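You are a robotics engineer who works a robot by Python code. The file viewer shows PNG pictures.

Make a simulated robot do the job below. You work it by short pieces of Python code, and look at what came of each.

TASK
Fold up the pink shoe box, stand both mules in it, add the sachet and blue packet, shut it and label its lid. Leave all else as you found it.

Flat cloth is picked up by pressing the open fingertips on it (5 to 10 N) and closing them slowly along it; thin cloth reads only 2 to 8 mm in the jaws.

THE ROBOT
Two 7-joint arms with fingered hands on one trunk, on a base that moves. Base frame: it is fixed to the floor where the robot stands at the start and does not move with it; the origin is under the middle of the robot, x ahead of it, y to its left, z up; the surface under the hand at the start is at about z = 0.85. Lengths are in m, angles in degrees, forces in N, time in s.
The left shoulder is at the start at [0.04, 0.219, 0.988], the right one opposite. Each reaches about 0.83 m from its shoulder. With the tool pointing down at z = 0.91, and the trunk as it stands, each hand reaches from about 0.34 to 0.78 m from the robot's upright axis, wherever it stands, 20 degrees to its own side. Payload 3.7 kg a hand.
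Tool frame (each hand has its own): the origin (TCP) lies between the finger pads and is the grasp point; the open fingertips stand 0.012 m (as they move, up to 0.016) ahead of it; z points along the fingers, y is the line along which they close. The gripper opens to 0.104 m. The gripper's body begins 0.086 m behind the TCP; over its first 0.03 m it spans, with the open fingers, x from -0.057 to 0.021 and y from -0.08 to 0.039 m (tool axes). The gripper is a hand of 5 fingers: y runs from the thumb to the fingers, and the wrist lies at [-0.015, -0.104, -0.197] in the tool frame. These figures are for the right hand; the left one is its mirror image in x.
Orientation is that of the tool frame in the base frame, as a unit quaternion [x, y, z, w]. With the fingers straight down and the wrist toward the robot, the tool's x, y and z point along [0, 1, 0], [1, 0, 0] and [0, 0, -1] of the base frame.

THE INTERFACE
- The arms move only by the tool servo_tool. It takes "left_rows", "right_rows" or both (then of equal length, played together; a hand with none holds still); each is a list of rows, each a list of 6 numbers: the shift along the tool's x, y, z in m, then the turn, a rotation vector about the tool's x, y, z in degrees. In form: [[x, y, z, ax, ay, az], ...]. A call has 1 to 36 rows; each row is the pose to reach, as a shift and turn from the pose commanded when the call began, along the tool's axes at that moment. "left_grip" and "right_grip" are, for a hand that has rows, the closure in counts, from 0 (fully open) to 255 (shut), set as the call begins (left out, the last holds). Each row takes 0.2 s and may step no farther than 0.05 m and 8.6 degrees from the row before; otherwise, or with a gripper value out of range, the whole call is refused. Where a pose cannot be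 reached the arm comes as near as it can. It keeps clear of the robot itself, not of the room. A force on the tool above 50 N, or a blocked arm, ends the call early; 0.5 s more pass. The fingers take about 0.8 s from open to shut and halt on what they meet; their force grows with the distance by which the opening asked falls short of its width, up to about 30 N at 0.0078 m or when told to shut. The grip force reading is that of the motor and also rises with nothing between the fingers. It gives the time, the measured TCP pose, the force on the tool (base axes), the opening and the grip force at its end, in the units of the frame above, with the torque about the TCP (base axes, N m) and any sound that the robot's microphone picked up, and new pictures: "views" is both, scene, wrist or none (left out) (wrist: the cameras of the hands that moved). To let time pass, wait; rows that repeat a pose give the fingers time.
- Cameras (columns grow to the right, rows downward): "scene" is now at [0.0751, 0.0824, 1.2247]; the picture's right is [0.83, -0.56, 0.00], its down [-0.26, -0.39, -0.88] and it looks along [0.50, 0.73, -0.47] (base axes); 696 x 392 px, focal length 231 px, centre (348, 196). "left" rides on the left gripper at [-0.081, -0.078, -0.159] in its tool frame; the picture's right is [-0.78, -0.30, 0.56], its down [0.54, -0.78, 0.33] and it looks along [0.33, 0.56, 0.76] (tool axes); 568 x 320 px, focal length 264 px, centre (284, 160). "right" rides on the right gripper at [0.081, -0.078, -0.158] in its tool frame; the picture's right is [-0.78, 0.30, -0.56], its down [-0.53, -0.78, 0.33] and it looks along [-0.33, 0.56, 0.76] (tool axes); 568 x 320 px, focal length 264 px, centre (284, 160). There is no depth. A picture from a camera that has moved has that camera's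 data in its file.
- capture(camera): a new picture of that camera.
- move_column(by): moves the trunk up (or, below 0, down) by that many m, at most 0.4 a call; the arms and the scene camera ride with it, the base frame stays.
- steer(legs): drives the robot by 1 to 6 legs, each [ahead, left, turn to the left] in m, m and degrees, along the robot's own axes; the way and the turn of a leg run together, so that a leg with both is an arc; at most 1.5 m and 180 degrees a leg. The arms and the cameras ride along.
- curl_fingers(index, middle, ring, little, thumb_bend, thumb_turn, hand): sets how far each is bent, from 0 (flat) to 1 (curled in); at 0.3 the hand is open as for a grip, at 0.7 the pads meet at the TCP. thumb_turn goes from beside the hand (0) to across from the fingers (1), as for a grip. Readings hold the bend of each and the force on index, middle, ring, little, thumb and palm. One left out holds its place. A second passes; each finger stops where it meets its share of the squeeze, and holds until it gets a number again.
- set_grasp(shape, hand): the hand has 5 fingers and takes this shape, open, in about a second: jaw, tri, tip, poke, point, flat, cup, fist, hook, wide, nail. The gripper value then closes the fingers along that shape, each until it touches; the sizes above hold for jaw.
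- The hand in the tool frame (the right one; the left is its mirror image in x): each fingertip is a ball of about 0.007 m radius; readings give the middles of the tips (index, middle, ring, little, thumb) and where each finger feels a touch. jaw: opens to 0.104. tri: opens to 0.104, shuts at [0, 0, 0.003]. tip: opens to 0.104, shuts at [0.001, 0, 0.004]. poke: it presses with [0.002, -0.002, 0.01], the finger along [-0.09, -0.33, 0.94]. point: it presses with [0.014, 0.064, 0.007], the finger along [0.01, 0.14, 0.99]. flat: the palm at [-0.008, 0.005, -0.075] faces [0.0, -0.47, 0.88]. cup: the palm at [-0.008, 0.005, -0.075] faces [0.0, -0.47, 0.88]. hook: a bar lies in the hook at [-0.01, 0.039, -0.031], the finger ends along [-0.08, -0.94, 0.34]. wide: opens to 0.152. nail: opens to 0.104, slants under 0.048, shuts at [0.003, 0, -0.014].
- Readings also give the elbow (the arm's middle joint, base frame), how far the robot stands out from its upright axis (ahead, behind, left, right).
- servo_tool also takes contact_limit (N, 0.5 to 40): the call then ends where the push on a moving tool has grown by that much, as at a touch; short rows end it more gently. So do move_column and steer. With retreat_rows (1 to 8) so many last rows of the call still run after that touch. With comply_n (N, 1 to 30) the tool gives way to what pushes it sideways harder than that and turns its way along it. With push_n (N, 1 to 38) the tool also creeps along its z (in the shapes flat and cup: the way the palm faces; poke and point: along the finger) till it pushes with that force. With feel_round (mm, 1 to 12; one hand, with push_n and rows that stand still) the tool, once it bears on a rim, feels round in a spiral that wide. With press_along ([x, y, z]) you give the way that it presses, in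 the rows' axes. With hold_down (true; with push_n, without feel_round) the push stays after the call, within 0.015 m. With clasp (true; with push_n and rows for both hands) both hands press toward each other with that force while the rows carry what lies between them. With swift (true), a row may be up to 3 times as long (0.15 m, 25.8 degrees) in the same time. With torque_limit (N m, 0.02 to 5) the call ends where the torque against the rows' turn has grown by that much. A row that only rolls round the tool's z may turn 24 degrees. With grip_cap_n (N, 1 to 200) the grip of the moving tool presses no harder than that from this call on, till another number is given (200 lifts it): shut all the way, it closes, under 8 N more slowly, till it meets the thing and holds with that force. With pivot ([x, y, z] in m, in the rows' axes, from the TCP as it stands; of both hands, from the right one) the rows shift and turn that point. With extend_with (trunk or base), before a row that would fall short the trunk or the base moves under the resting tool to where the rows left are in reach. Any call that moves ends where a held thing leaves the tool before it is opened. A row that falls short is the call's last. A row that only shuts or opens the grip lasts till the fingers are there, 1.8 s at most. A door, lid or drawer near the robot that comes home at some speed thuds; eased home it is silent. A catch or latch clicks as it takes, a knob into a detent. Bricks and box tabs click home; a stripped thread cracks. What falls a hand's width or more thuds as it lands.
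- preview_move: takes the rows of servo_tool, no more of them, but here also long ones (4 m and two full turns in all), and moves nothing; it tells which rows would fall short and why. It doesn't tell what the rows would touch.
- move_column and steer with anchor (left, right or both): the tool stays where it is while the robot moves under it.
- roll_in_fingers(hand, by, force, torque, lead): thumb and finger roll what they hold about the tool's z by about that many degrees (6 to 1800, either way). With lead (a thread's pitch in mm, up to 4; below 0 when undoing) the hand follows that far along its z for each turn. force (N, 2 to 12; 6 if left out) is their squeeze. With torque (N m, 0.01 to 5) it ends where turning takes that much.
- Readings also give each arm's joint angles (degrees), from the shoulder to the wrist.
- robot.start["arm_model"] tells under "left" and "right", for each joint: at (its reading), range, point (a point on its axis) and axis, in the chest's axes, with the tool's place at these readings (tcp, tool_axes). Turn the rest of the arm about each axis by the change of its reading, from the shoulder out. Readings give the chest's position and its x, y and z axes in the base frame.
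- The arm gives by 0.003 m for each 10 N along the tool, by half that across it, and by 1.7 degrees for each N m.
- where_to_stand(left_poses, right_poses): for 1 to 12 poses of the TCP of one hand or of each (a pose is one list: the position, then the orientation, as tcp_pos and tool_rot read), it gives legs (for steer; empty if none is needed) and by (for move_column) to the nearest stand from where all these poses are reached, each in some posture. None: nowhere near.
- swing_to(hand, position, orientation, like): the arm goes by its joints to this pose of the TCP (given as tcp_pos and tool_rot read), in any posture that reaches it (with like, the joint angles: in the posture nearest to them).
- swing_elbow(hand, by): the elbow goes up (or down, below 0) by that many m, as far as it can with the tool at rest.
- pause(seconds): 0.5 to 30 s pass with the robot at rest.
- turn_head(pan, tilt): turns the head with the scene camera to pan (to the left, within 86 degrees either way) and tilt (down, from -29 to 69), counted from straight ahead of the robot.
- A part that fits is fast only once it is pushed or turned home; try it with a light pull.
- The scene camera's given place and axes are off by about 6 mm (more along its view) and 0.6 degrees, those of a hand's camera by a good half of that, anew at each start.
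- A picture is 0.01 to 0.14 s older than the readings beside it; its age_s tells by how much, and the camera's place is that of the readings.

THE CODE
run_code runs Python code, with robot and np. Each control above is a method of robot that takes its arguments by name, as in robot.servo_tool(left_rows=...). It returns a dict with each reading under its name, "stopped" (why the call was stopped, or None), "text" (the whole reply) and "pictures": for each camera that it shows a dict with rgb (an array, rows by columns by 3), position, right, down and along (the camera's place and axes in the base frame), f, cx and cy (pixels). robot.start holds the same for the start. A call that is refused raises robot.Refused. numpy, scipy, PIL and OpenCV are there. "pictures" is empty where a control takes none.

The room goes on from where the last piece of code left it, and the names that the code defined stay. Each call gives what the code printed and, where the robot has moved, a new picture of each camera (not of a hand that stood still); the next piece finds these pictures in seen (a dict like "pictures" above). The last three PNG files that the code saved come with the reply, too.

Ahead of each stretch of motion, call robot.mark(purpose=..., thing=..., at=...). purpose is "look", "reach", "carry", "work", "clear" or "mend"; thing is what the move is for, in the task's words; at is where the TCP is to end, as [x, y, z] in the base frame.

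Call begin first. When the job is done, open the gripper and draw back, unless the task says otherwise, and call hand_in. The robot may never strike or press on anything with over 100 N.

Request:
begin()

```text
The code runs in /workdir/runs/start0.
time_s: 0.0
left_tcp_pos: [0.3804, 0.3985, 0.9647]
left_tool_rot: [0.707, 0.707, 0.0, 0.001]
left_contact_force: [0.3, 0.4, -0.5]
left_torque: [0.03, 0.01, 0.0]
left_opening: 0.1036
left_finger_force: 0.0
left_shape: jaw
left_bend: [0.3, 0.3, 0.3, 0.3, 0.3, 0.97]
left_finger forces: [0.0, 0.0, 0.1, 0.0, 0.1, 0.1]
left_fingertips: [[-0.0061, 0.0588, 0.0037], [0.0114, 0.0593, 0.003], [0.0278, 0.0603, 0.0], [0.0434, 0.0573, -0.0194], [-0.0001, -0.0589, 0.0023]]
left_joint angles: [13.3, 94.1, 20.7, 117.3, 91.9, -85.6, 28.8]
left_elbow: [0.0535, 0.5365, 1.0206]
right_tcp_pos: [0.4202, 0.0733, 1.0472]
right_tool_rot: [0.707, 0.707, -0.001, 0.0]
right_contact_force: [-0.8, -0.7, -0.4]
right_torque: [0.0, 0.0, 0.01]
right_opening: 0.1037
right_finger_force: 0.2
right_shape: jaw
right_bend: [0.3, 0.3, 0.3, 0.3, 0.3, 0.97]
right_finger forces: [0.0, 0.0, 0.0, 0.0, 0.1, 0.1]
right_fingertips: [[0.0059, 0.058, 0.0033], [-0.0109, 0.0589, 0.0042], [-0.0278, 0.0584, -0.0003], [-0.0431, 0.0571, -0.02], [0.0007, -0.059, 0.0014]]
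right_joint angles: [121.4, 4.3, -75.8, 88.1, -96.2, 103.5, -97.6]
right_elbow: [0.3098, -0.2267, 1.1576]
trunk travel left (down, up): [-0.225, 0.246]
robot x, y, heading: [0.0033, 0.0002, 0.3]
stands out: [0.496, 0.428, 0.604, 0.282]
chest position: [0.0013, 0.0019, 0.9878]
chest axes: [[1.0, 0.0, -0.0005], [0.0, 1.0, -0.0023], [0.0005, 0.0023, 1.0]]
head pan, tilt: [55.6, 27.8]
at 0 s; pictures: scene, right, left
```

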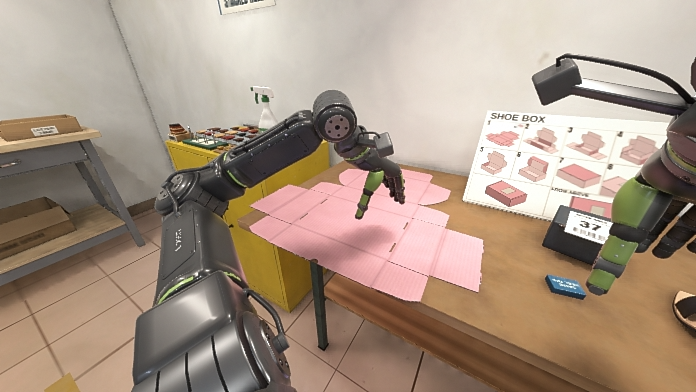

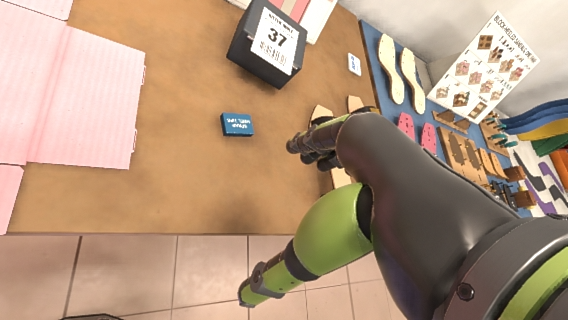

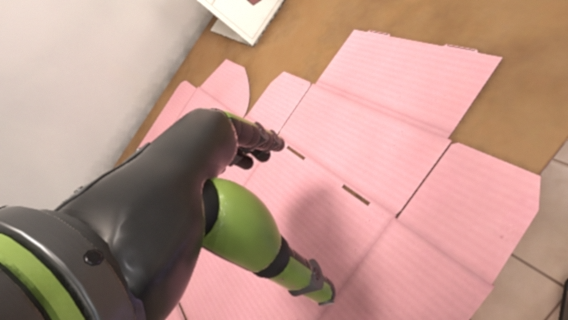

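```python
from PIL import Image
import os, json
print(os.getcwd())
print(robot.start.keys())
for k,v in robot.start.items():
    if k not in('pictures','text'): print(k, v)
P=robot.start['pictures']
for k,p in P.items():
    print(k,{a:b for a,b in p.items() if a!='rgb'})
def save(p,name,s=2,crop=None):
    im=Image.fromarray(np.asarray(p['rgb']).astype('uint8'))
    if crop: im=im.crop(crop)
    im=im.resize((int(im.width*s),int(im.height*s)),Image.LANCZOS)
    im.save(name)
save(P['scene'],'a.png',6,(450,95,696,235))
save(P['scene'],'b.png',4,(230,150,530,320))
```

```text
/workdir/runs/start0
dict_keys(['stopped', 'text', 'time_s', 'left_tcp_pos', 'left_tool_rot', 'left_contact_force', 'left_torque', 'left_opening', 'left_finger_force', 'left_shape', 'left_bend', 'left_finger forces', 'left_fingertips', 'left_joint angles', 'left_elbow', 'right_tcp_pos', 'right_tool_rot', 'right_contact_force', 'right_torque', 'right_opening', 'right_finger_force', 'right_shape', 'right_bend', 'right_finger forces', 'right_fingertips', 'right_joint angles', 'right_elbow', 'trunk travel left (down, up)', 'robot x, y, heading', 'stands out', 'chest position', 'chest axes', 'head pan, tilt', 'pictures', 'arm_model'])
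stopped None
time_s 0.0
left_tcp_pos [0.3804, 0.3985, 0.9647]
left_tool_rot [0.707, 0.707, 0.0, 0.001]
left_contact_force [0.3, 0.4, -0.5]
left_torque [0.03, 0.01, 0.0]
left_opening 0.1036
left_finger_force 0.0
left_shape jaw
left_bend [0.3, 0.3, 0.3, 0.3, 0.3, 0.97]
left_finger forces [0.0, 0.0, 0.1, 0.0, 0.1, 0.1]
left_fingertips [[-0.0061, 0.0588, 0.0037], [0.0114, 0.0593, 0.003], [0.0278, 0.0603, 0.0], [0.0434, 0.0573, -0.0194], [-0.0001, -0.0589, 0.0023]]
left_joint angles [13.3, 94.1, 20.7, 117.3, 91.9, -85.6, 28.8]
left_elbow [0.0535, 0.5365, 1.0206]
right_tcp_pos [0.4202, 0.0733, 1.0472]
right_tool_rot [0.707, 0.707, -0.001, 0.0]
right_contact_force [-0.8, -0.7, -0.4]
right_torque [0.0, 0.0, 0.01]
right_opening 0.1037
right_finger_force 0.2
right_shape jaw
right_bend [0.3, 0.3, 0.3, 0.3, 0.3, 0.97]
right_finger forces [0.0, 0.0, 0.0, 0.0, 0.1, 0.1]
right_fingertips [[0.0059, 0.058, 0.0033], [-0.0109, 0.0589, 0.0042], [-0.0278, 0.0584, -0.0003], [-0.0431, 0.0571, -0.02], [0.0007, -0.059, 0.0014]]
right_joint angles [121.4, 4.3, -75.8, 88.1, -96.2, 103.5, -97.6]
right_elbow [0.3098, -0.2267, 1.1576]
trunk travel left (down, up) [-0.225, 0.246]
robot x, y, heading [0.0033, 0.0002, 0.3]
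stands out [0.496, 0.428, 0.604, 0.282]
chest position [0.0013, 0.0019, 0.9878]
chest axes [[1.0, 0.0, -0.0005], [0.0, 1.0, -0.0023], [0.0005, 0.0023, 1.0]]
head pan, tilt [55.6, 27.8]
arm_model {'left': {'at': [13.3, 94.07, 20.75, 117.35, 91.89, -85.64, 28.76], 'range': [[-66.0, 170.0], [-23.0, 147.0], [-147.0, 147.0], [2.0, 144.0], [-164.0, 164.0], [-115.0, 115.0], [-172.0, 172.0]], 'point': [[0.0395, 0.1484, 0.0009], [0.0395, 0.2169, 0.0011], [0.038, 0.3118, 0.0079], [0.0509, 0.5327, 0.0349], [0.1279, 0.5051, 0.0848], [0.2759, 0.4092, 0.1772], [0.309, 0.4093, 0.1333]], 'axis': [[0.0, -1.0, -0.0023], [0.9731, -0.0005, 0.2305], [0.0164, -0.9973, -0.0714], [0.5597, 0.0683, -0.8258], [-0.7434, 0.4816, -0.464], [-0.3844, -0.8755, -0.2929], [-0.6023, -0.0027, 0.7983]], 'slides': [False, False, False, False, False, False, False], 'tcp': [0.3804, 0.3948, -0.02], 'tool_axes': [[0.0004, 1.0, 0.0036], [1.0, -0.0004, 0.0006], [0.0006, 0.0036, -1.0]]}, 'right': {'at': [121.41, 4.32, -75.75, 88.1, -96.19, 103.5, -97.59], 'range': [[-66.0, 170.0], [-23.0, 147.0], [-147.0, 147.0], [2.0, 144.0], [-164.0, 164.0], [-115.0, 115.0], [-172.0, 172.0]], 'point': [[0.0395, -0.1529, 0.0003], [0.0395, -0.2214, 0.0001], [0.1205, -0.2287, 0.0496], [0.3081, -0.2264, 0.17], [0.3216, -0.1383, 0.2053], [0.314, 0.0534, 0.2586], [0.3471, 0.0536, 0.2147]], 'axis': [[0.0, -1.0, -0.0023], [0.5216, 0.0019, -0.8532], [0.8508, -0.0765, 0.52], [-0.5214, -0.2473, 0.8167], [-0.0378, 0.9628, 0.2674], [-0.7913, 0.1346, -0.5964], [0.6022, 0.003, -0.7983]], 'slides': [False, False, False, False, False, False, False], 'tcp': [0.4186, 0.0691, 0.0614], 'tool_axes': [[0.0002, 1.0, 0.0039], [1.0, -0.0002, 0.0005], [0.0005, 0.0039, -1.0]]}}
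scene {'position': array([0.0751, 0.0824, 1.2247]), 'right': array([ 0.8251, -0.5649,  0.0009]), 'down': array([-0.2641, -0.387 , -0.8834]), 'along': array([ 0.4994,  0.7287, -0.4685]), 'f': 230.6, 'cx': 348.0, 'cy': 196.0, 'age_s': 0.018}
right {'position': array([0.3416, 0.1553, 1.2058]), 'right': array([ 0.2954, -0.7771,  0.5557]), 'down': array([-0.7773, -0.5337, -0.3331]), 'along': array([ 0.5554, -0.3335, -0.7617]), 'f': 264.3, 'cx': 284.0, 'cy': 160.0, 'age_s': 0.038}
left {'position': array([0.3031, 0.3181, 1.124 ]), 'right': array([-0.2967, -0.7762, -0.5562]), 'down': array([-0.7766,  0.5351, -0.3325]), 'along': array([ 0.5558,  0.3333, -0.7616]), 'f': 264.3, 'cx': 284.0, 'cy': 160.0, 'age_s': 0.048}
at 0 s; pictures: a.png, b.png
```

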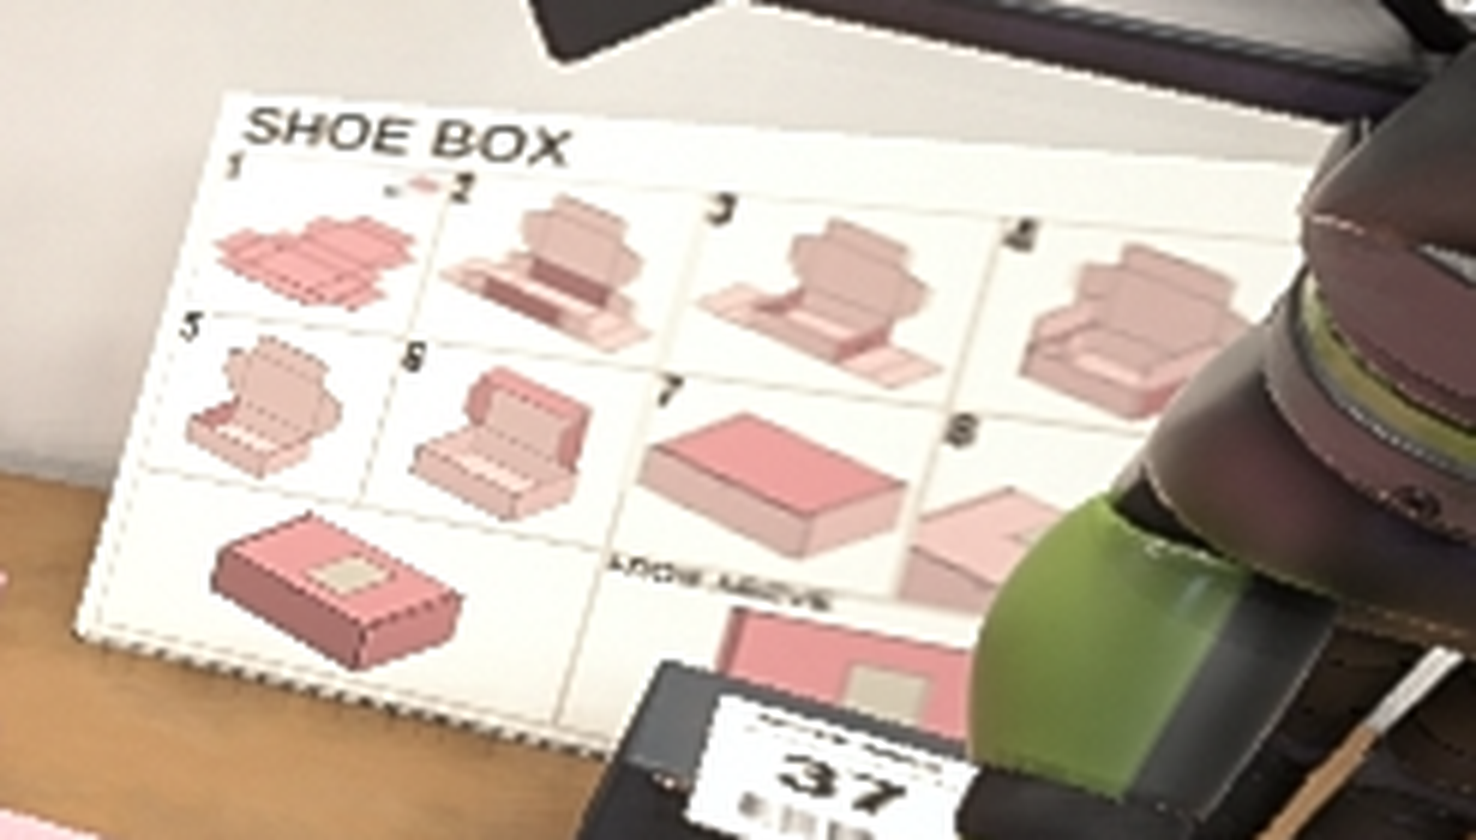

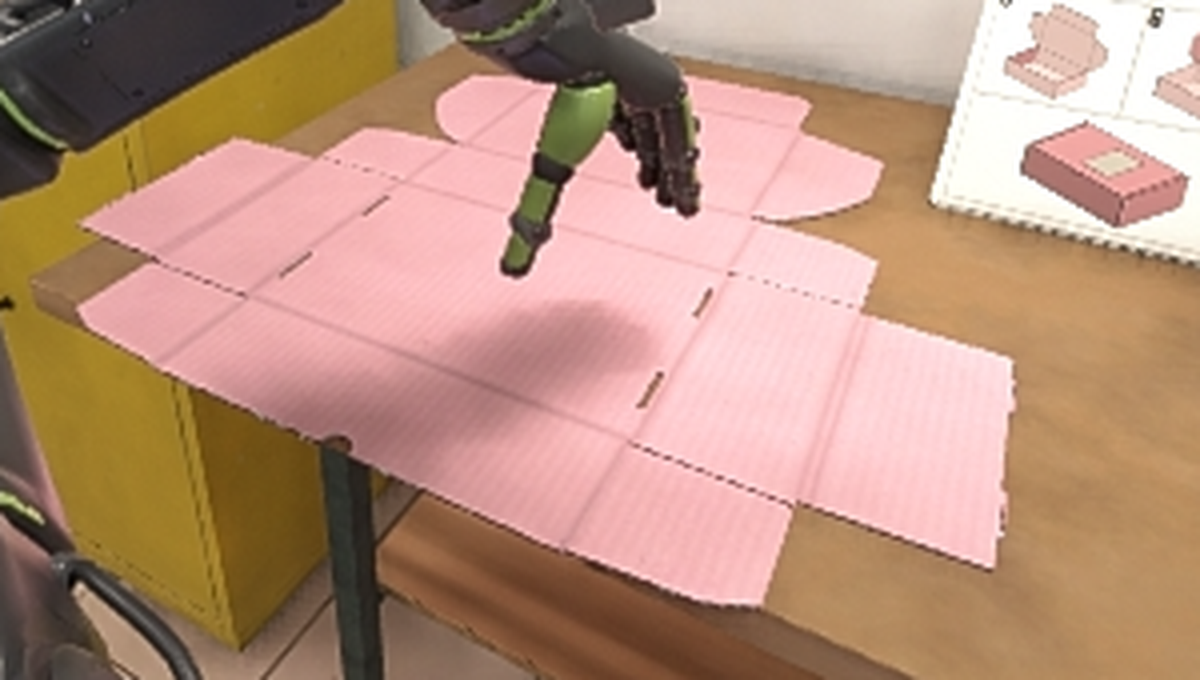

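```python
import cv2
from scipy.spatial.transform import Rotation as Rot
def ray(p,u,v):
    d=np.array(p['along'])+np.array(p['right'])*(u-p['cx'])/p['f']+np.array(p['down'])*(v-p['cy'])/p['f']
    return np.array(p['position']),d/np.linalg.norm(d)
def onz(p,u,v,z=0.85):
    o,d=ray(p,u,v); return o+d*(z-o[2])/d[2]
def proj(p,X):
    X=np.asarray(X,float); d=X-np.array(p['position'])
    zc=d@np.array(p['along'])
    return np.stack([p['cx']+p['f']*(d@np.array(p['right']))/zc, p['cy']+p['f']*(d@np.array(p['down']))/zc],-1)
def tri(obs):
    A=np.zeros((3,3));b=np.zeros(3)
    for p,u,v in obs:
        o,d=ray(p,u,v);M=np.eye(3)-np.outer(d,d);A+=M;b+=M@o
    X=np.linalg.solve(A,b)
    return X,[np.round(proj(p,X)-[u,v],1) for p,u,v in obs]
def ortho(p,name,xr=(0.15,0.95),yr=(-0.3,1.0),z=0.85,res=0.001,grid=0.05):
    xs=np.arange(xr[1],xr[0],-res); ys=np.arange(yr[1],yr[0],-res)
    Y,X=np.meshgrid(ys,xs); W=np.stack([X,Y,np.full_like(X,z)],-1)
    uv=proj(p,W).astype('float32')
    zc=(W-np.array(p['position']))@np.array(p['along'])
    uv[zc<0.01]=-10
    im=cv2.remap(np.asarray(p['rgb']).astype('uint8'),uv[...,0],uv[...,1],cv2.INTER_CUBIC)
    if grid:
        ov=im.copy()
        for x in np.arange(np.ceil(xr[0]/grid)*grid,xr[1],grid):
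            r=int(round((xr[1]-x)/res)); cv2.line(ov,(0,r),(im.shape[1],r),(0,255,255),1)
        for y in np.arange(np.ceil(yr[0]/grid)*grid,yr[1],grid):
            c=int(round((yr[1]-y)/res)); cv2.line(ov,(c,0),(c,im.shape[0]),(0,255,255),1)
        im=cv2.addWeighted(ov,0.25,im,0.75,0)
        for x in np.arange(np.ceil(xr[0]/grid)*grid,xr[1],grid):
            r=int(round((xr[1]-x)/res)); cv2.putText(im,'%.2f'%x,(2,r-2),0,0.4,(255,255,0),1)
        for y in np.arange(np.ceil(yr[0]/grid)*grid,yr[1],grid):
            c=int(round((yr[1]-y)/res)); cv2.putText(im,'%.2f'%y,(c+2,12),0,0.4,(255,255,0),1)
    if name: Image.fromarray(im).save(name)
    return im
ortho(P['scene'],'a.png')
ortho(P['left'],'b.png')
ortho(P['right'],'c.png',yr=(-0.6,0.7))
```

```text
at 0 s; pictures: a.png, b.png, c.png
```

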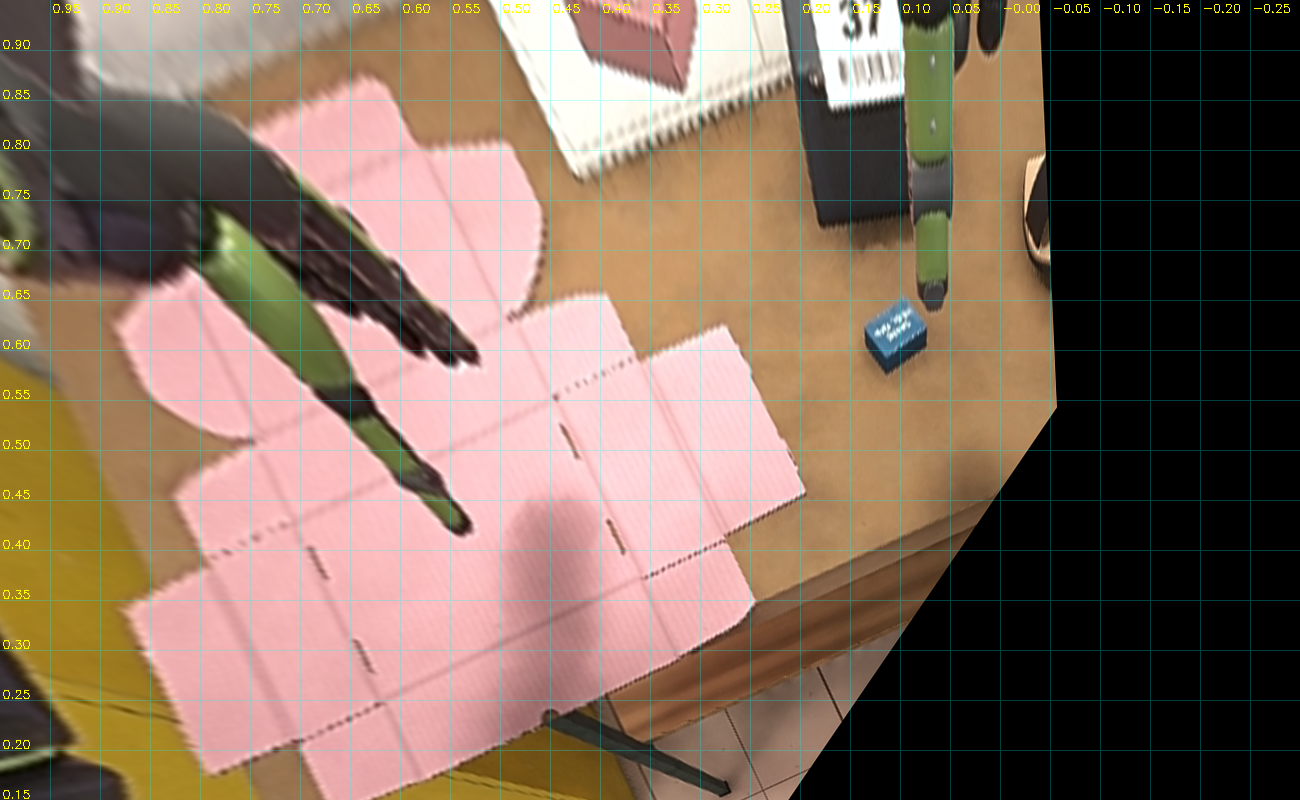

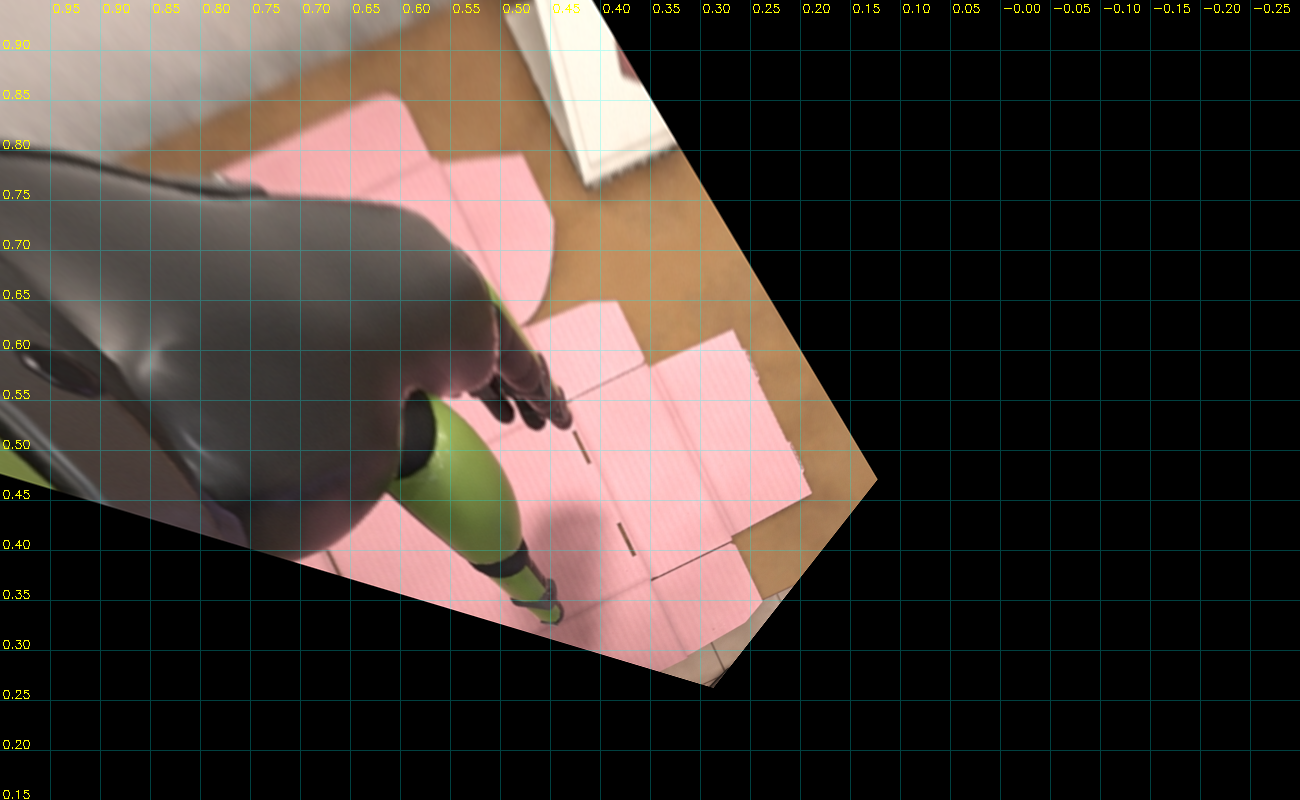

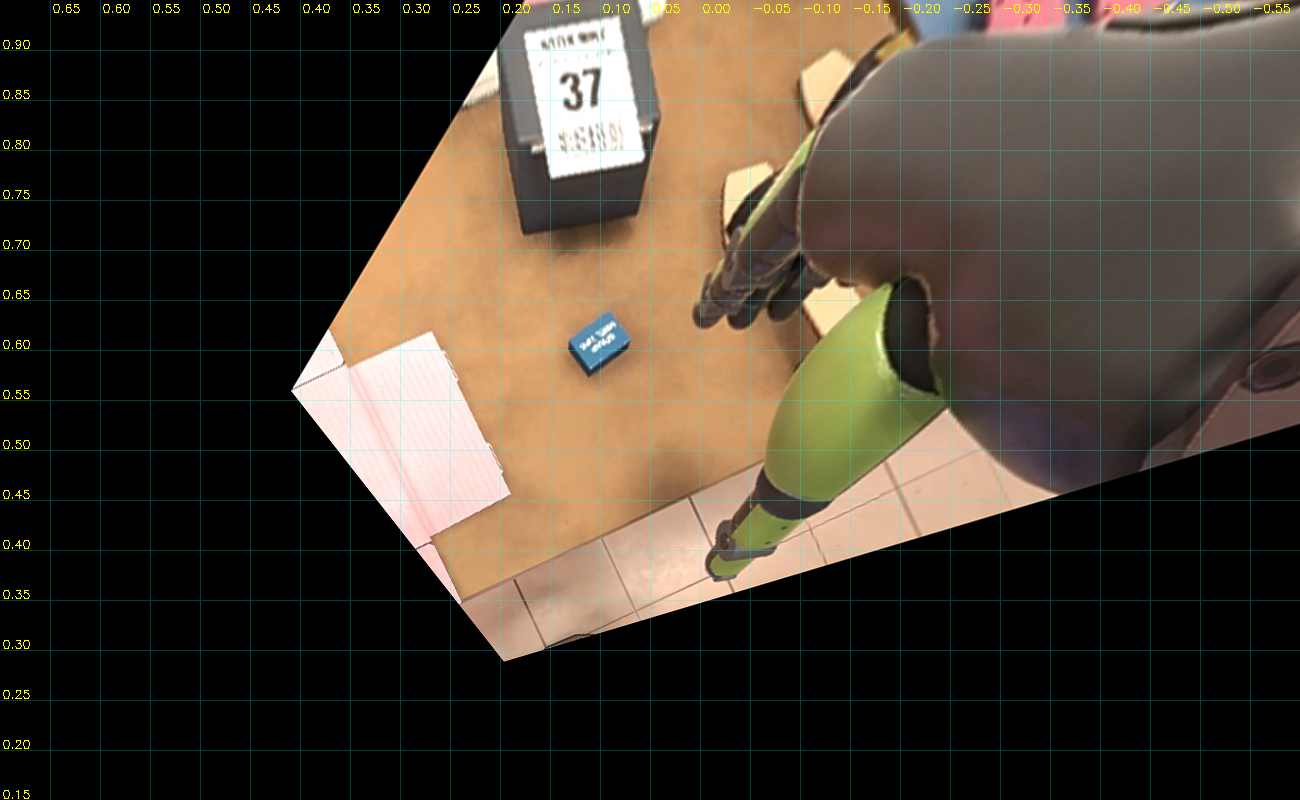

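```python
save(P['left'],'a.png',2.5)
save(P['right'],'b.png',2.5)
save(P['scene'],'c.png',2.2)
th=np.radians(25)
def toT(X):
    X=np.asarray(X,float);c,s=np.cos(th),np.sin(th)
    return np.stack([c*X[...,0]+s*X[...,1],-s*X[...,0]+c*X[...,1],X[...,2]],-1)
np.set_printoptions(precision=4,suppress=True,linewidth=150)
S=P['scene']
print('cab floor corner',toT(onz(S,290,313,0)))
print('leg floor',toT(onz(S,323,348,0)))
print('table corner',toT(onz(S,238,220,0.85)), toT(onz(S,345,161,0.85)))
for z in (0.8,0.85,0.9,0.95): print(z,toT(onz(S,167,141,z)),toT(onz(S,326,141,z)))
print(tri([(S,483.5,239.5),(P['left'],354,29.5),(P['right'],146,53)]))
print(tri([(S,479,292),(P['left'],502,56.5),(P['right'],129,168.5)]))
```

```text
cab floor corner [0.6747 0.7702 0.    ]
leg floor [0.6154 0.4917 0.    ]
table corner [0.4208 0.6008 0.85  ] [1.0161 0.5996 0.85  ]
0.8 [0.8539 1.9848 0.8   ] [1.4337 1.0121 0.8   ]
0.85 [0.7654 1.7562 0.85  ] [1.277 0.898 0.85 ]
0.9 [0.677  1.5275 0.9   ] [1.1204 0.7839 0.9   ]
0.95 [0.5886 1.2989 0.95  ] [0.9637 0.6698 0.95  ]
(array([0.6149, 0.268 , 0.856 ]), [array([0.3, 1. ]), array([-0. , -1.3]), array([-1.7, -1.3])])
(array([0.4554, 0.1903, 0.8545]), [array([0.7, 0.4]), array([-0.1, -0.2]), array([-1.4, -0.3])])
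at 0 s; pictures: a.png, b.png, c.png
```

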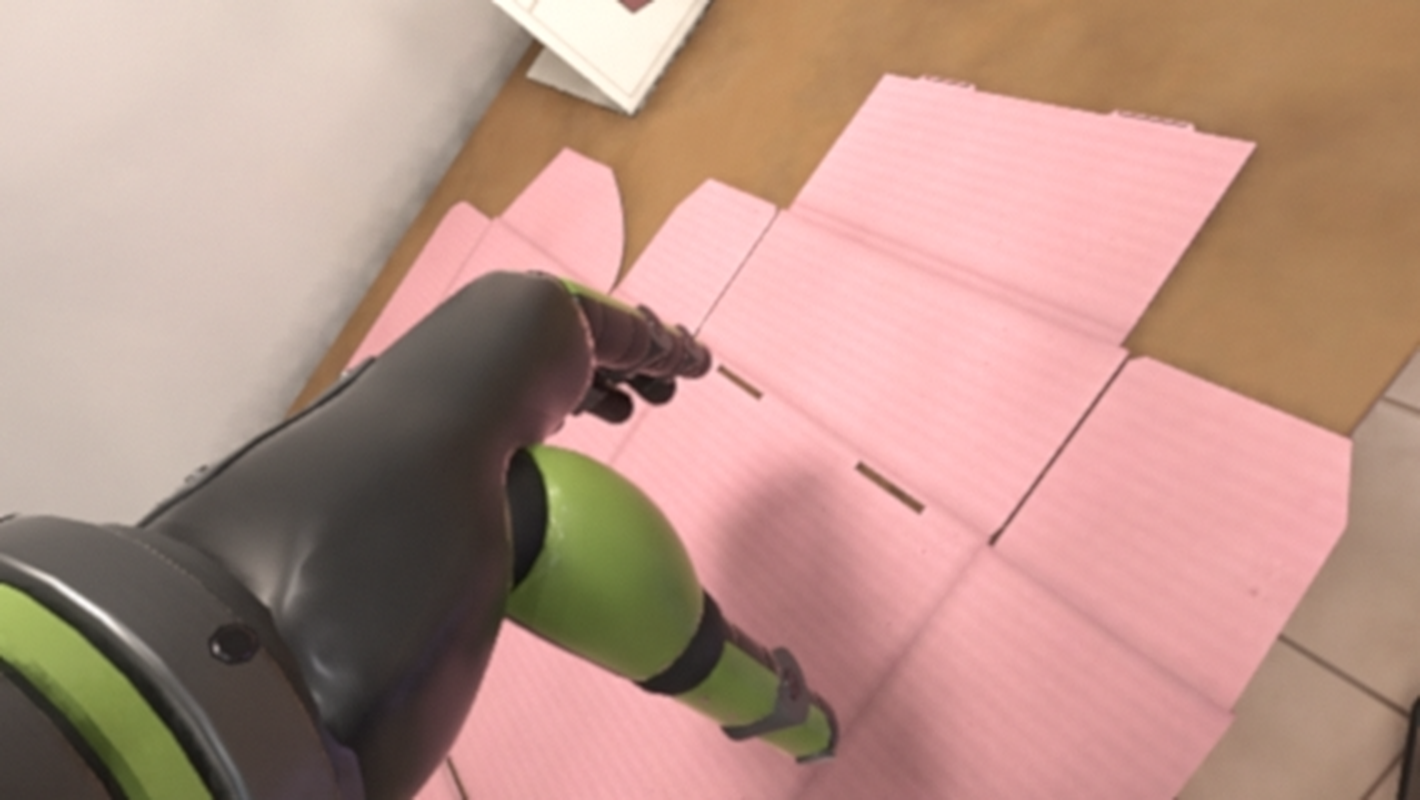

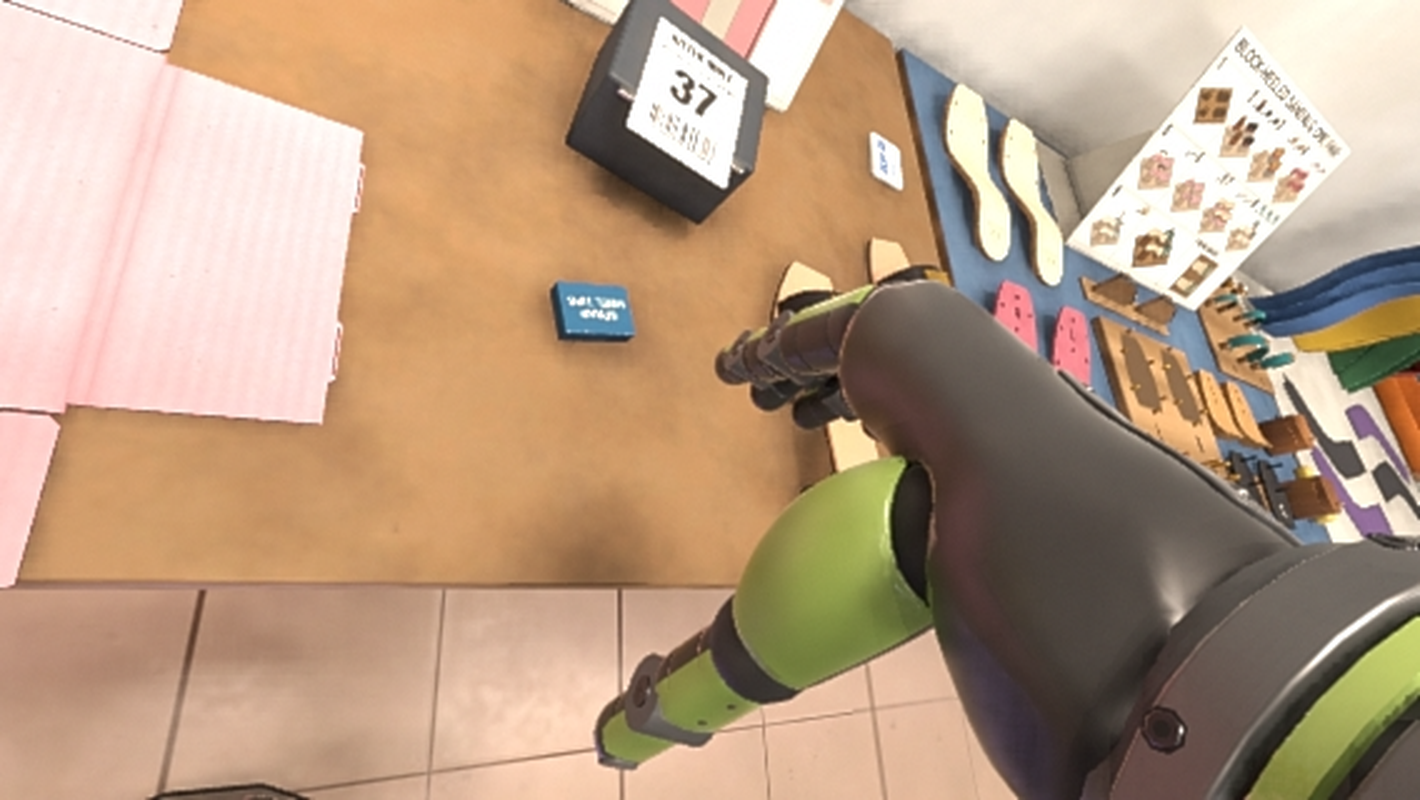

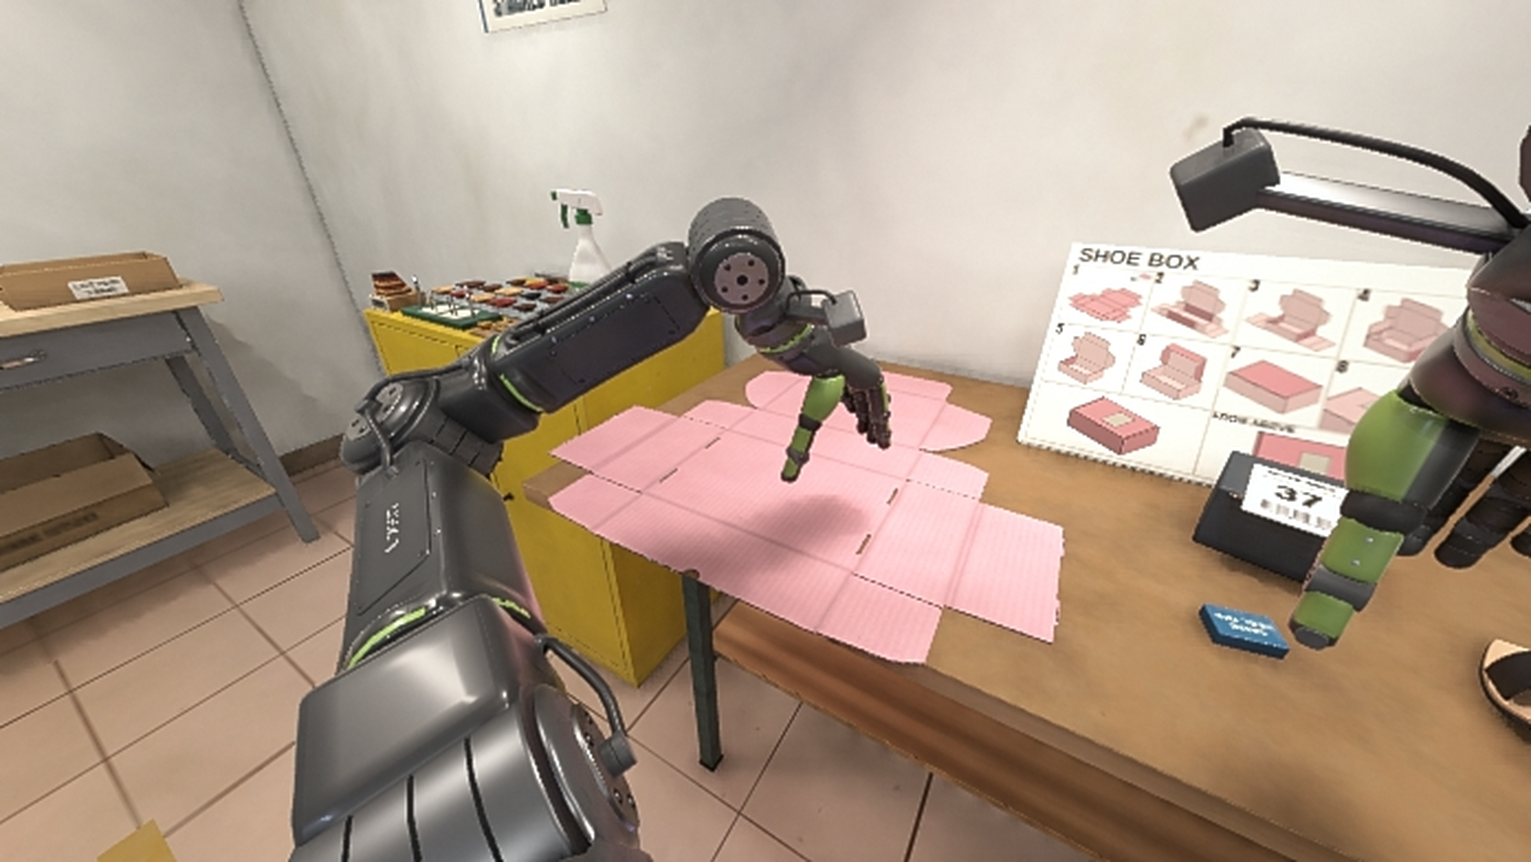

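```python
def fromT(X):
    X=np.asarray(X,float);c,s=np.cos(th),np.sin(th)
    return np.stack([c*X[...,0]-s*X[...,1],s*X[...,0]+c*X[...,1],X[...,2]],-1)
def orthoT(p,name,ur=(0.35,1.12),vr=(-0.1,0.72),z=0.853,res=0.0007,grid=0.05):
    us=np.arange(ur[1],ur[0],-res); vs=np.arange(vr[1],vr[0],-res)
    V,U=np.meshgrid(vs,us); W=fromT(np.stack([U,V,np.full_like(U,z)],-1))
    uv=proj(p,W).astype('float32')
    zc=(W-np.array(p['position']))@np.array(p['along']); uv[zc<0.01]=-10
    im=cv2.remap(np.asarray(p['rgb']).astype('uint8'),uv[...,0],uv[...,1],cv2.INTER_CUBIC)
    if grid:
        ov=im.copy()
        G=lambda r:np.arange(np.ceil(r[0]/grid)*grid,r[1],grid)
        for x in G(ur):
            r=int(round((ur[1]-x)/res)); cv2.line(ov,(0,r),(im.shape[1],r),(0,255,255),1)
        for y in G(vr):
            c=int(round((vr[1]-y)/res)); cv2.line(ov,(c,0),(c,im.shape[0]),(0,255,255),1)
        im=cv2.addWeighted(ov,0.25,im,0.75,0)
        for x in G(ur):
            r=int(round((ur[1]-x)/res)); cv2.putText(im,'%.2f'%x,(2,r-2),0,0.4,(255,255,0),1)
        for y in G(vr):
            c=int(round((vr[1]-y)/res)); cv2.putText(im,'%.2f'%y,(c+2,12),0,0.4,(255,255,0),1)
    if name: Image.fromarray(im).save(name)
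    return im
def avg(cam,n=4):
    ps=[robot.capture(camera=cam)['pictures'][cam] for i in range(n)]
    p=dict(ps[-1]); p['rgb']=np.mean([np.asarray(q['rgb'],float) for q in ps],0)
    return p
S0=avg('scene');L0=avg('left');R0=avg('right')
orthoT(S0,'a.png');orthoT(L0,'b.png');orthoT(R0,'c.png',vr=(-0.6,0.22))
```

```text
at 0 s; pictures: a.png, b.png, c.png
```

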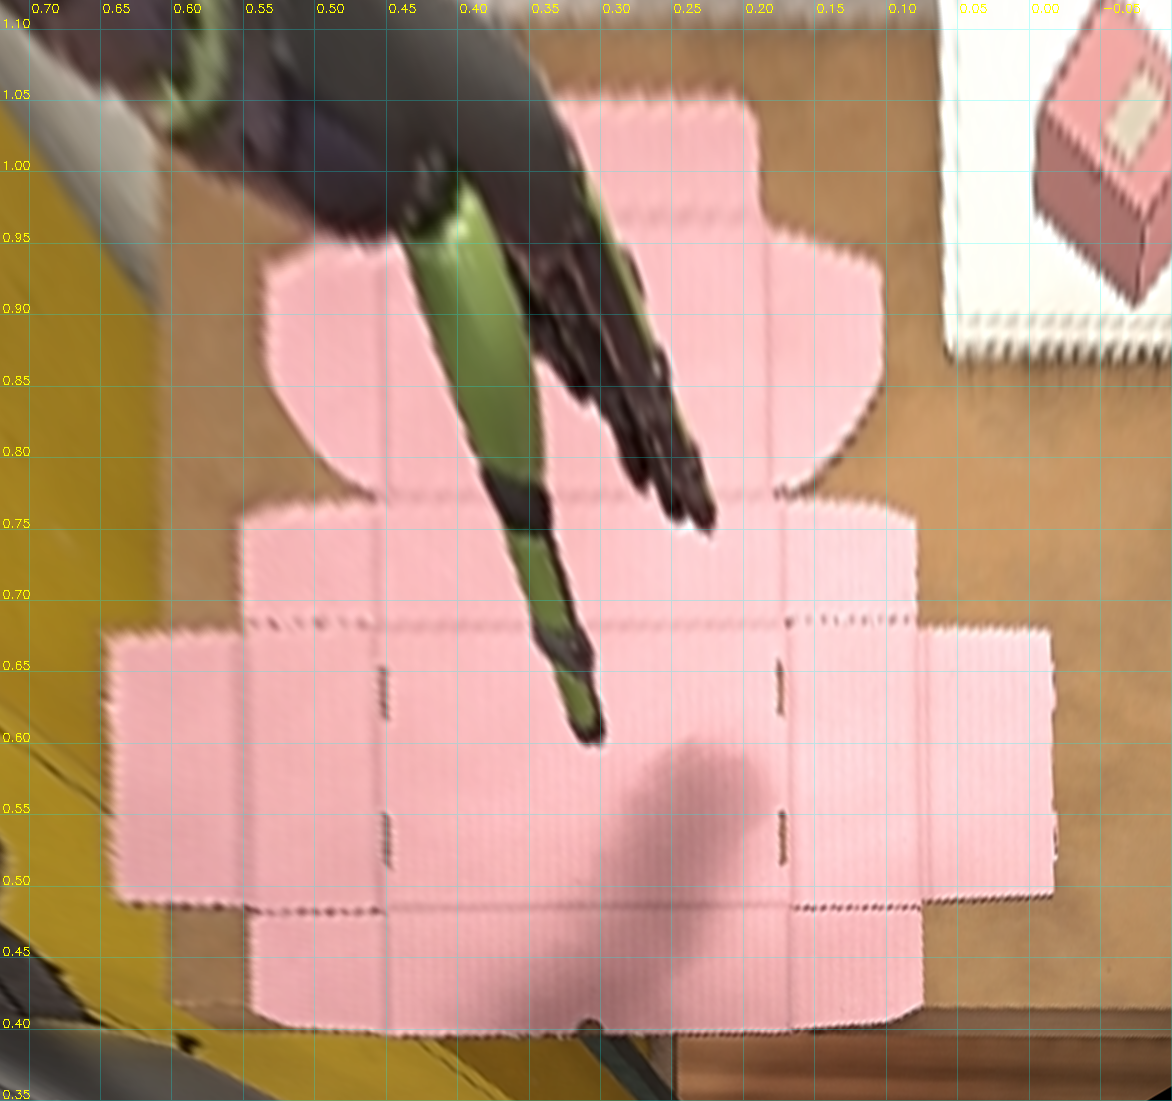

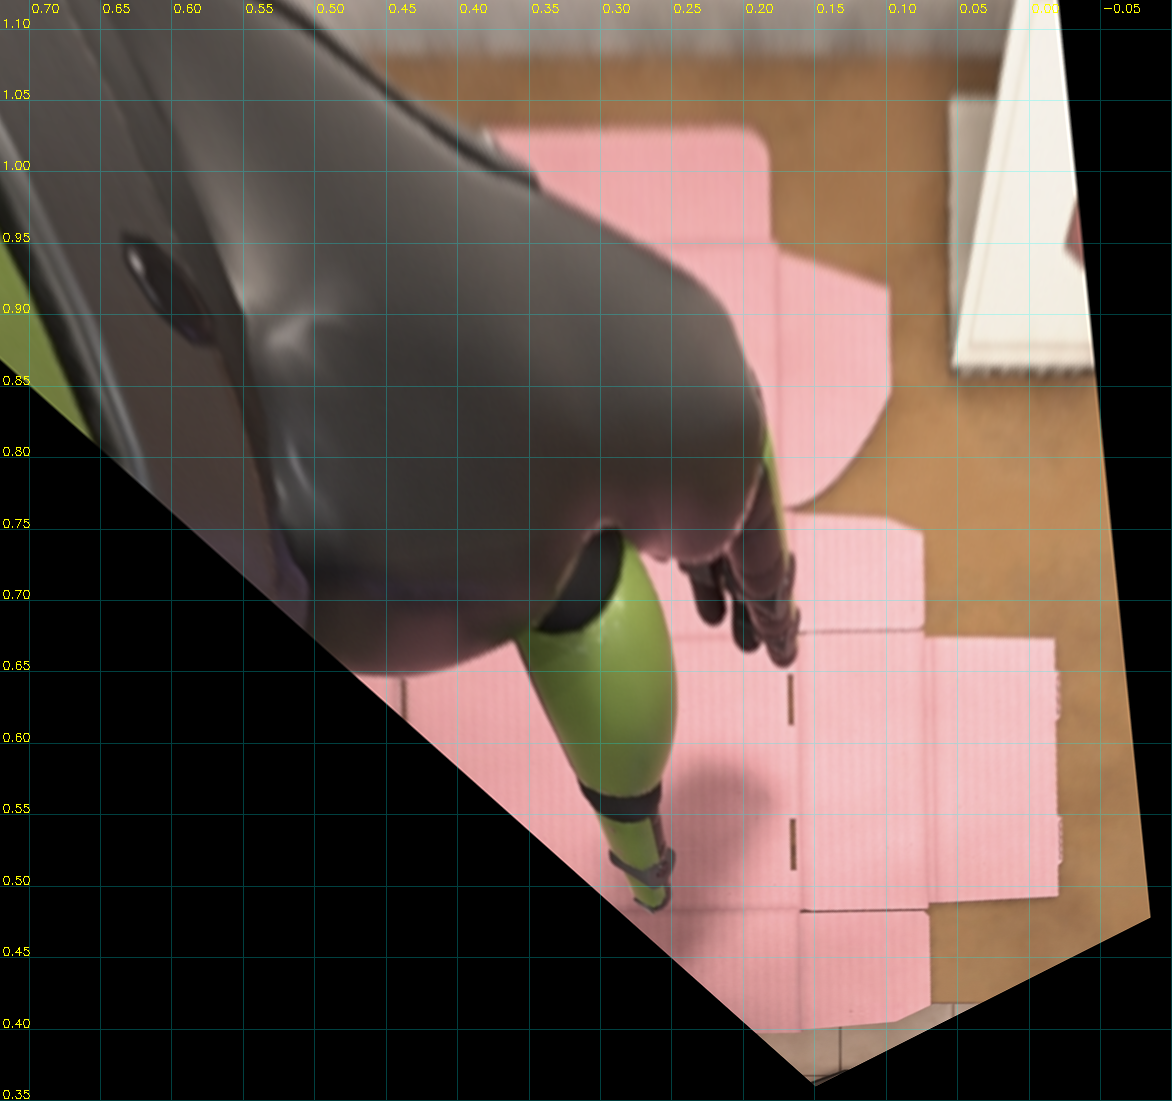

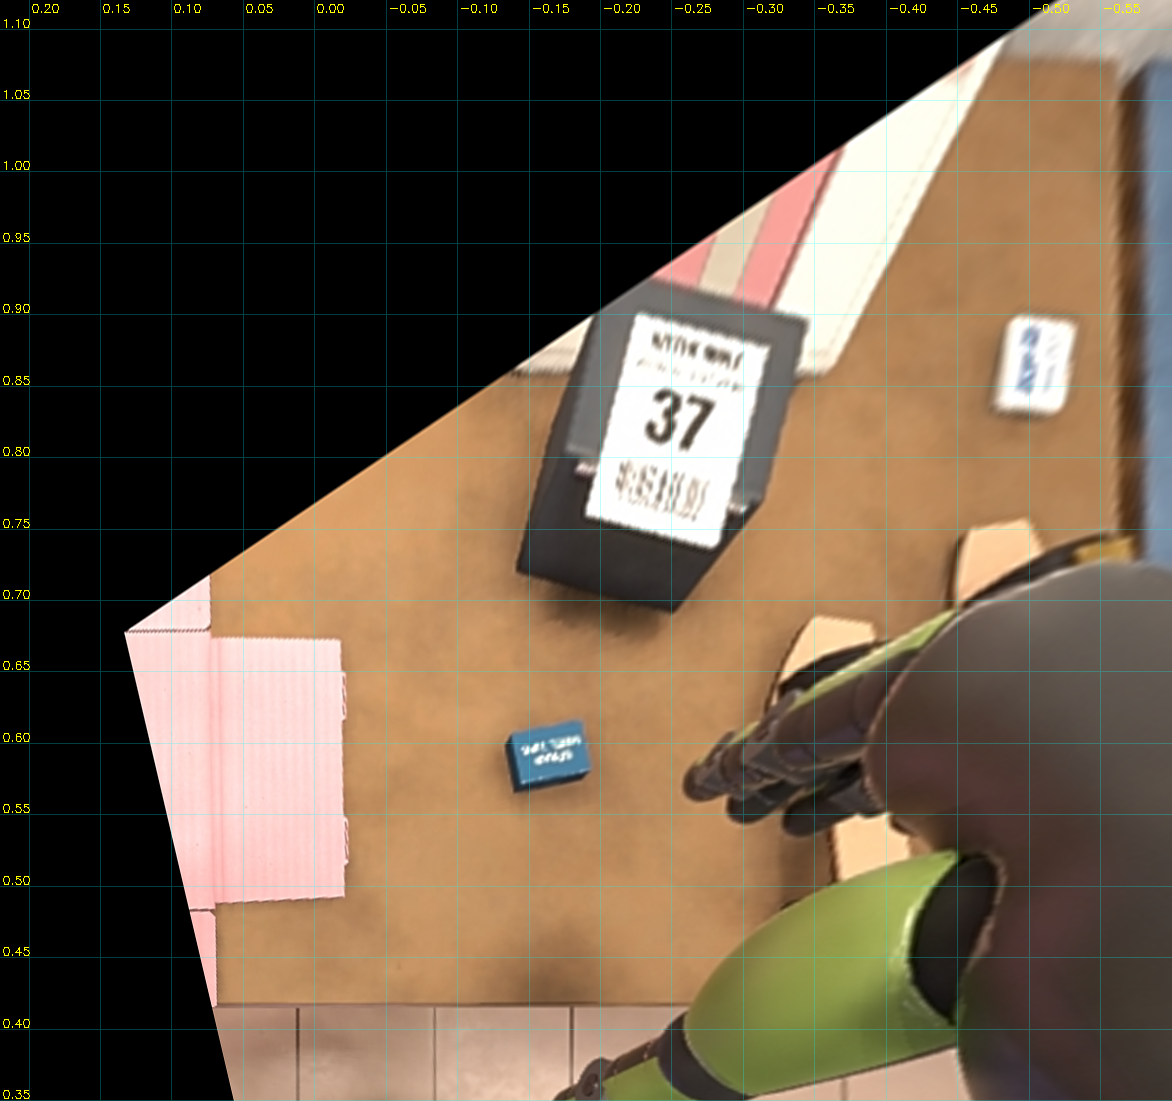

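```python
AM=robot.start['arm_model']
def rv(ax,ang): return Rot.from_rotvec(np.asarray(ax)/np.linalg.norm(ax)*ang).as_matrix()
def _rod(a,t):
    K=np.array([[0,-a[2],a[1]],[a[2],0,-a[0]],[-a[1],a[0],0]]); return np.eye(3)+np.sin(t)*K+(1-np.cos(t))*K@K
MOD={}
for h in('left','right'):
    m=AM[h]; A=np.array(m['axis']);A/=np.linalg.norm(A,axis=1)[:,None]
    Rt=np.array(m['tool_axes']).T; U_,_,V_=np.linalg.svd(Rt)
    MOD[h]=dict(at=np.array(m['at']),rng=np.array(m['range']),pt=np.array(m['point']),ax=A,tcp=np.array(m['tcp']),R=U_@V_)
def fk(h,q):
    m=MOD[h];R=np.eye(3);t=np.zeros(3);pts=[];axs=[]
    for i in range(7):
        pts.append(R@m['pt'][i]+t);axs.append(R@m['ax'][i])
        Ri=_rod(m['ax'][i],np.radians(q[i]-m['at'][i]))
        t=R@(m['pt'][i]-Ri@m['pt'][i])+t;R=R@Ri
    return R@m['tcp']+t,R@m['R'],np.array(pts),np.array(axs)
def ik(h,p,Rg,q0,it=80,null=0.02,margin=2):
    m=MOD[h];q=np.array(q0,float);lo=m['rng'][:,0]+margin;hi=m['rng'][:,1]-margin;mid=(lo+hi)/2
    for k in range(it):
        x,R,pts,axs=fk(h,q)
        e=np.r_[p-x,0.3*Rot.from_matrix(Rg@R.T).as_rotvec()]
        if np.linalg.norm(e)<2e-4 and k>8: break
        J=np.vstack([np.cross(axs,x-pts).T,0.3*axs.T])
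        w=np.ones(7)
        for _ in range(2):
            Jw=J*w
            Ji=Jw.T@np.linalg.inv(Jw@Jw.T+1e-4*np.eye(6))
            dq=Ji@e
            if k<it-15: dq+=w*((np.eye(7)-Ji@Jw)@(-null*((q-mid)/(hi-lo)*2)**3))
            b=((q<=lo+1e-6)&(dq<0))|((q>=hi-1e-6)&(dq>0))
            if not b.any():break
            w[b]=0
        s=np.abs(dq).max()
        if s>0.25:dq*=0.25/s
        q=np.clip(q+np.degrees(dq),lo,hi)
    x,R,pts,axs=fk(h,q)
    return q,np.linalg.norm(p-x),np.degrees(np.linalg.norm(Rot.from_matrix(Rg@R.T).as_rotvec())),pts
for h in('left','right'):
    x,R,pts,axs=fk(h,MOD[h]['at']);print(h,x);print(pts)
    print('pts in tool',(pts-x)@R)
    x,R,pts,axs=fk(h,np.zeros(7));print('zero',x,R);print(pts);print(axs)
```

```text
left [ 0.3804  0.3948 -0.02  ]
[[0.0395 0.1484 0.0009]
 [0.0395 0.2169 0.0011]
 [0.038  0.3118 0.0079]
 [0.0509 0.5327 0.0349]
 [0.1279 0.5051 0.0848]
 [0.2759 0.4092 0.1772]
 [0.309  0.4093 0.1333]]
pts in tool [[-0.2465 -0.3408 -0.022 ]
 [-0.178  -0.3408 -0.0219]
 [-0.083  -0.3423 -0.0284]
 [ 0.138  -0.3295 -0.0546]
 [ 0.1106 -0.2525 -0.1046]
 [ 0.0151 -0.1044 -0.1972]
 [ 0.015  -0.0713 -0.1533]]
zero [ 0.0046  0.2037 -0.8292] [[-0.      0.7989 -0.6015]
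 [ 1.      0.0014  0.0018]
 [ 0.0023 -0.6014 -0.7989]]
[[ 0.0395  0.1484  0.0009]
 [ 0.0395  0.2169  0.0011]
 [ 0.0396  0.2171 -0.0941]
 [ 0.0597  0.2176 -0.3161]
 [ 0.0397  0.2178 -0.4098]
 [ 0.0398  0.2183 -0.6089]
 [ 0.0398  0.2184 -0.6638]]
[[ 0.     -1.     -0.0023]
 [ 1.      0.      0.0005]
 [-0.0005 -0.0024  1.    ]
 [ 0.     -1.     -0.0023]
 [-0.0004 -0.0023  1.    ]
 [ 0.0001 -1.     -0.0023]
 [-0.0004 -0.0023  1.    ]]
right [0.4186 0.0691 0.0614]
[[ 0.0395 -0.1529  0.0003]
 [ 0.0395 -0.2214  0.0001]
 [ 0.1205 -0.2287  0.0496]
 [ 0.3081 -0.2264  0.17  ]
 [ 0.3216 -0.1383  0.2053]
 [ 0.314   0.0534  0.2586]
 [ 0.3471  0.0536  0.2147]]
pts in tool [[-0.2223 -0.3791  0.06  ]
 [-0.2908 -0.3791  0.06  ]
 [-0.2979 -0.298   0.0105]
 [-0.2951 -0.1104 -0.1098]
 [-0.2069 -0.0969 -0.1448]
 [-0.015  -0.1045 -0.1973]
 [-0.0149 -0.0714 -0.1534]]
zero [ 0.0044 -0.2046 -0.8304] [[-0.      0.7989 -0.6015]
 [ 1.      0.0014  0.0019]
 [ 0.0024 -0.6015 -0.7989]]
[[ 0.0395 -0.1529  0.0003]
 [ 0.0395 -0.2214  0.0002]
 [ 0.0395 -0.2212 -0.095 ]
 [ 0.0596 -0.2206 -0.3171]
 [ 0.0396 -0.2204 -0.4108]
 [ 0.0396 -0.22   -0.6099]
 [ 0.0396 -0.2199 -0.6649]]
[[ 0.     -1.     -0.0023]
 [-1.     -0.0001 -0.0005]
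 [ 0.0005  0.0023 -1.    ]
 [ 0.     -1.     -0.0023]
 [ 0.0005  0.0023 -1.    ]
 [-0.     -1.     -0.0024]
 [ 0.0004  0.0024 -1.    ]]
at 0 s; pictures: none, as the robot has not moved
```

```python
save(S0,'a.png',7,(570,160,696,305))
save(R0,'b.png',7,(225,110,385,315))
save(L0,'c.png',7,(200,100,360,315))
```

```text
at 0 s; pictures: a.png, b.png, c.png
```

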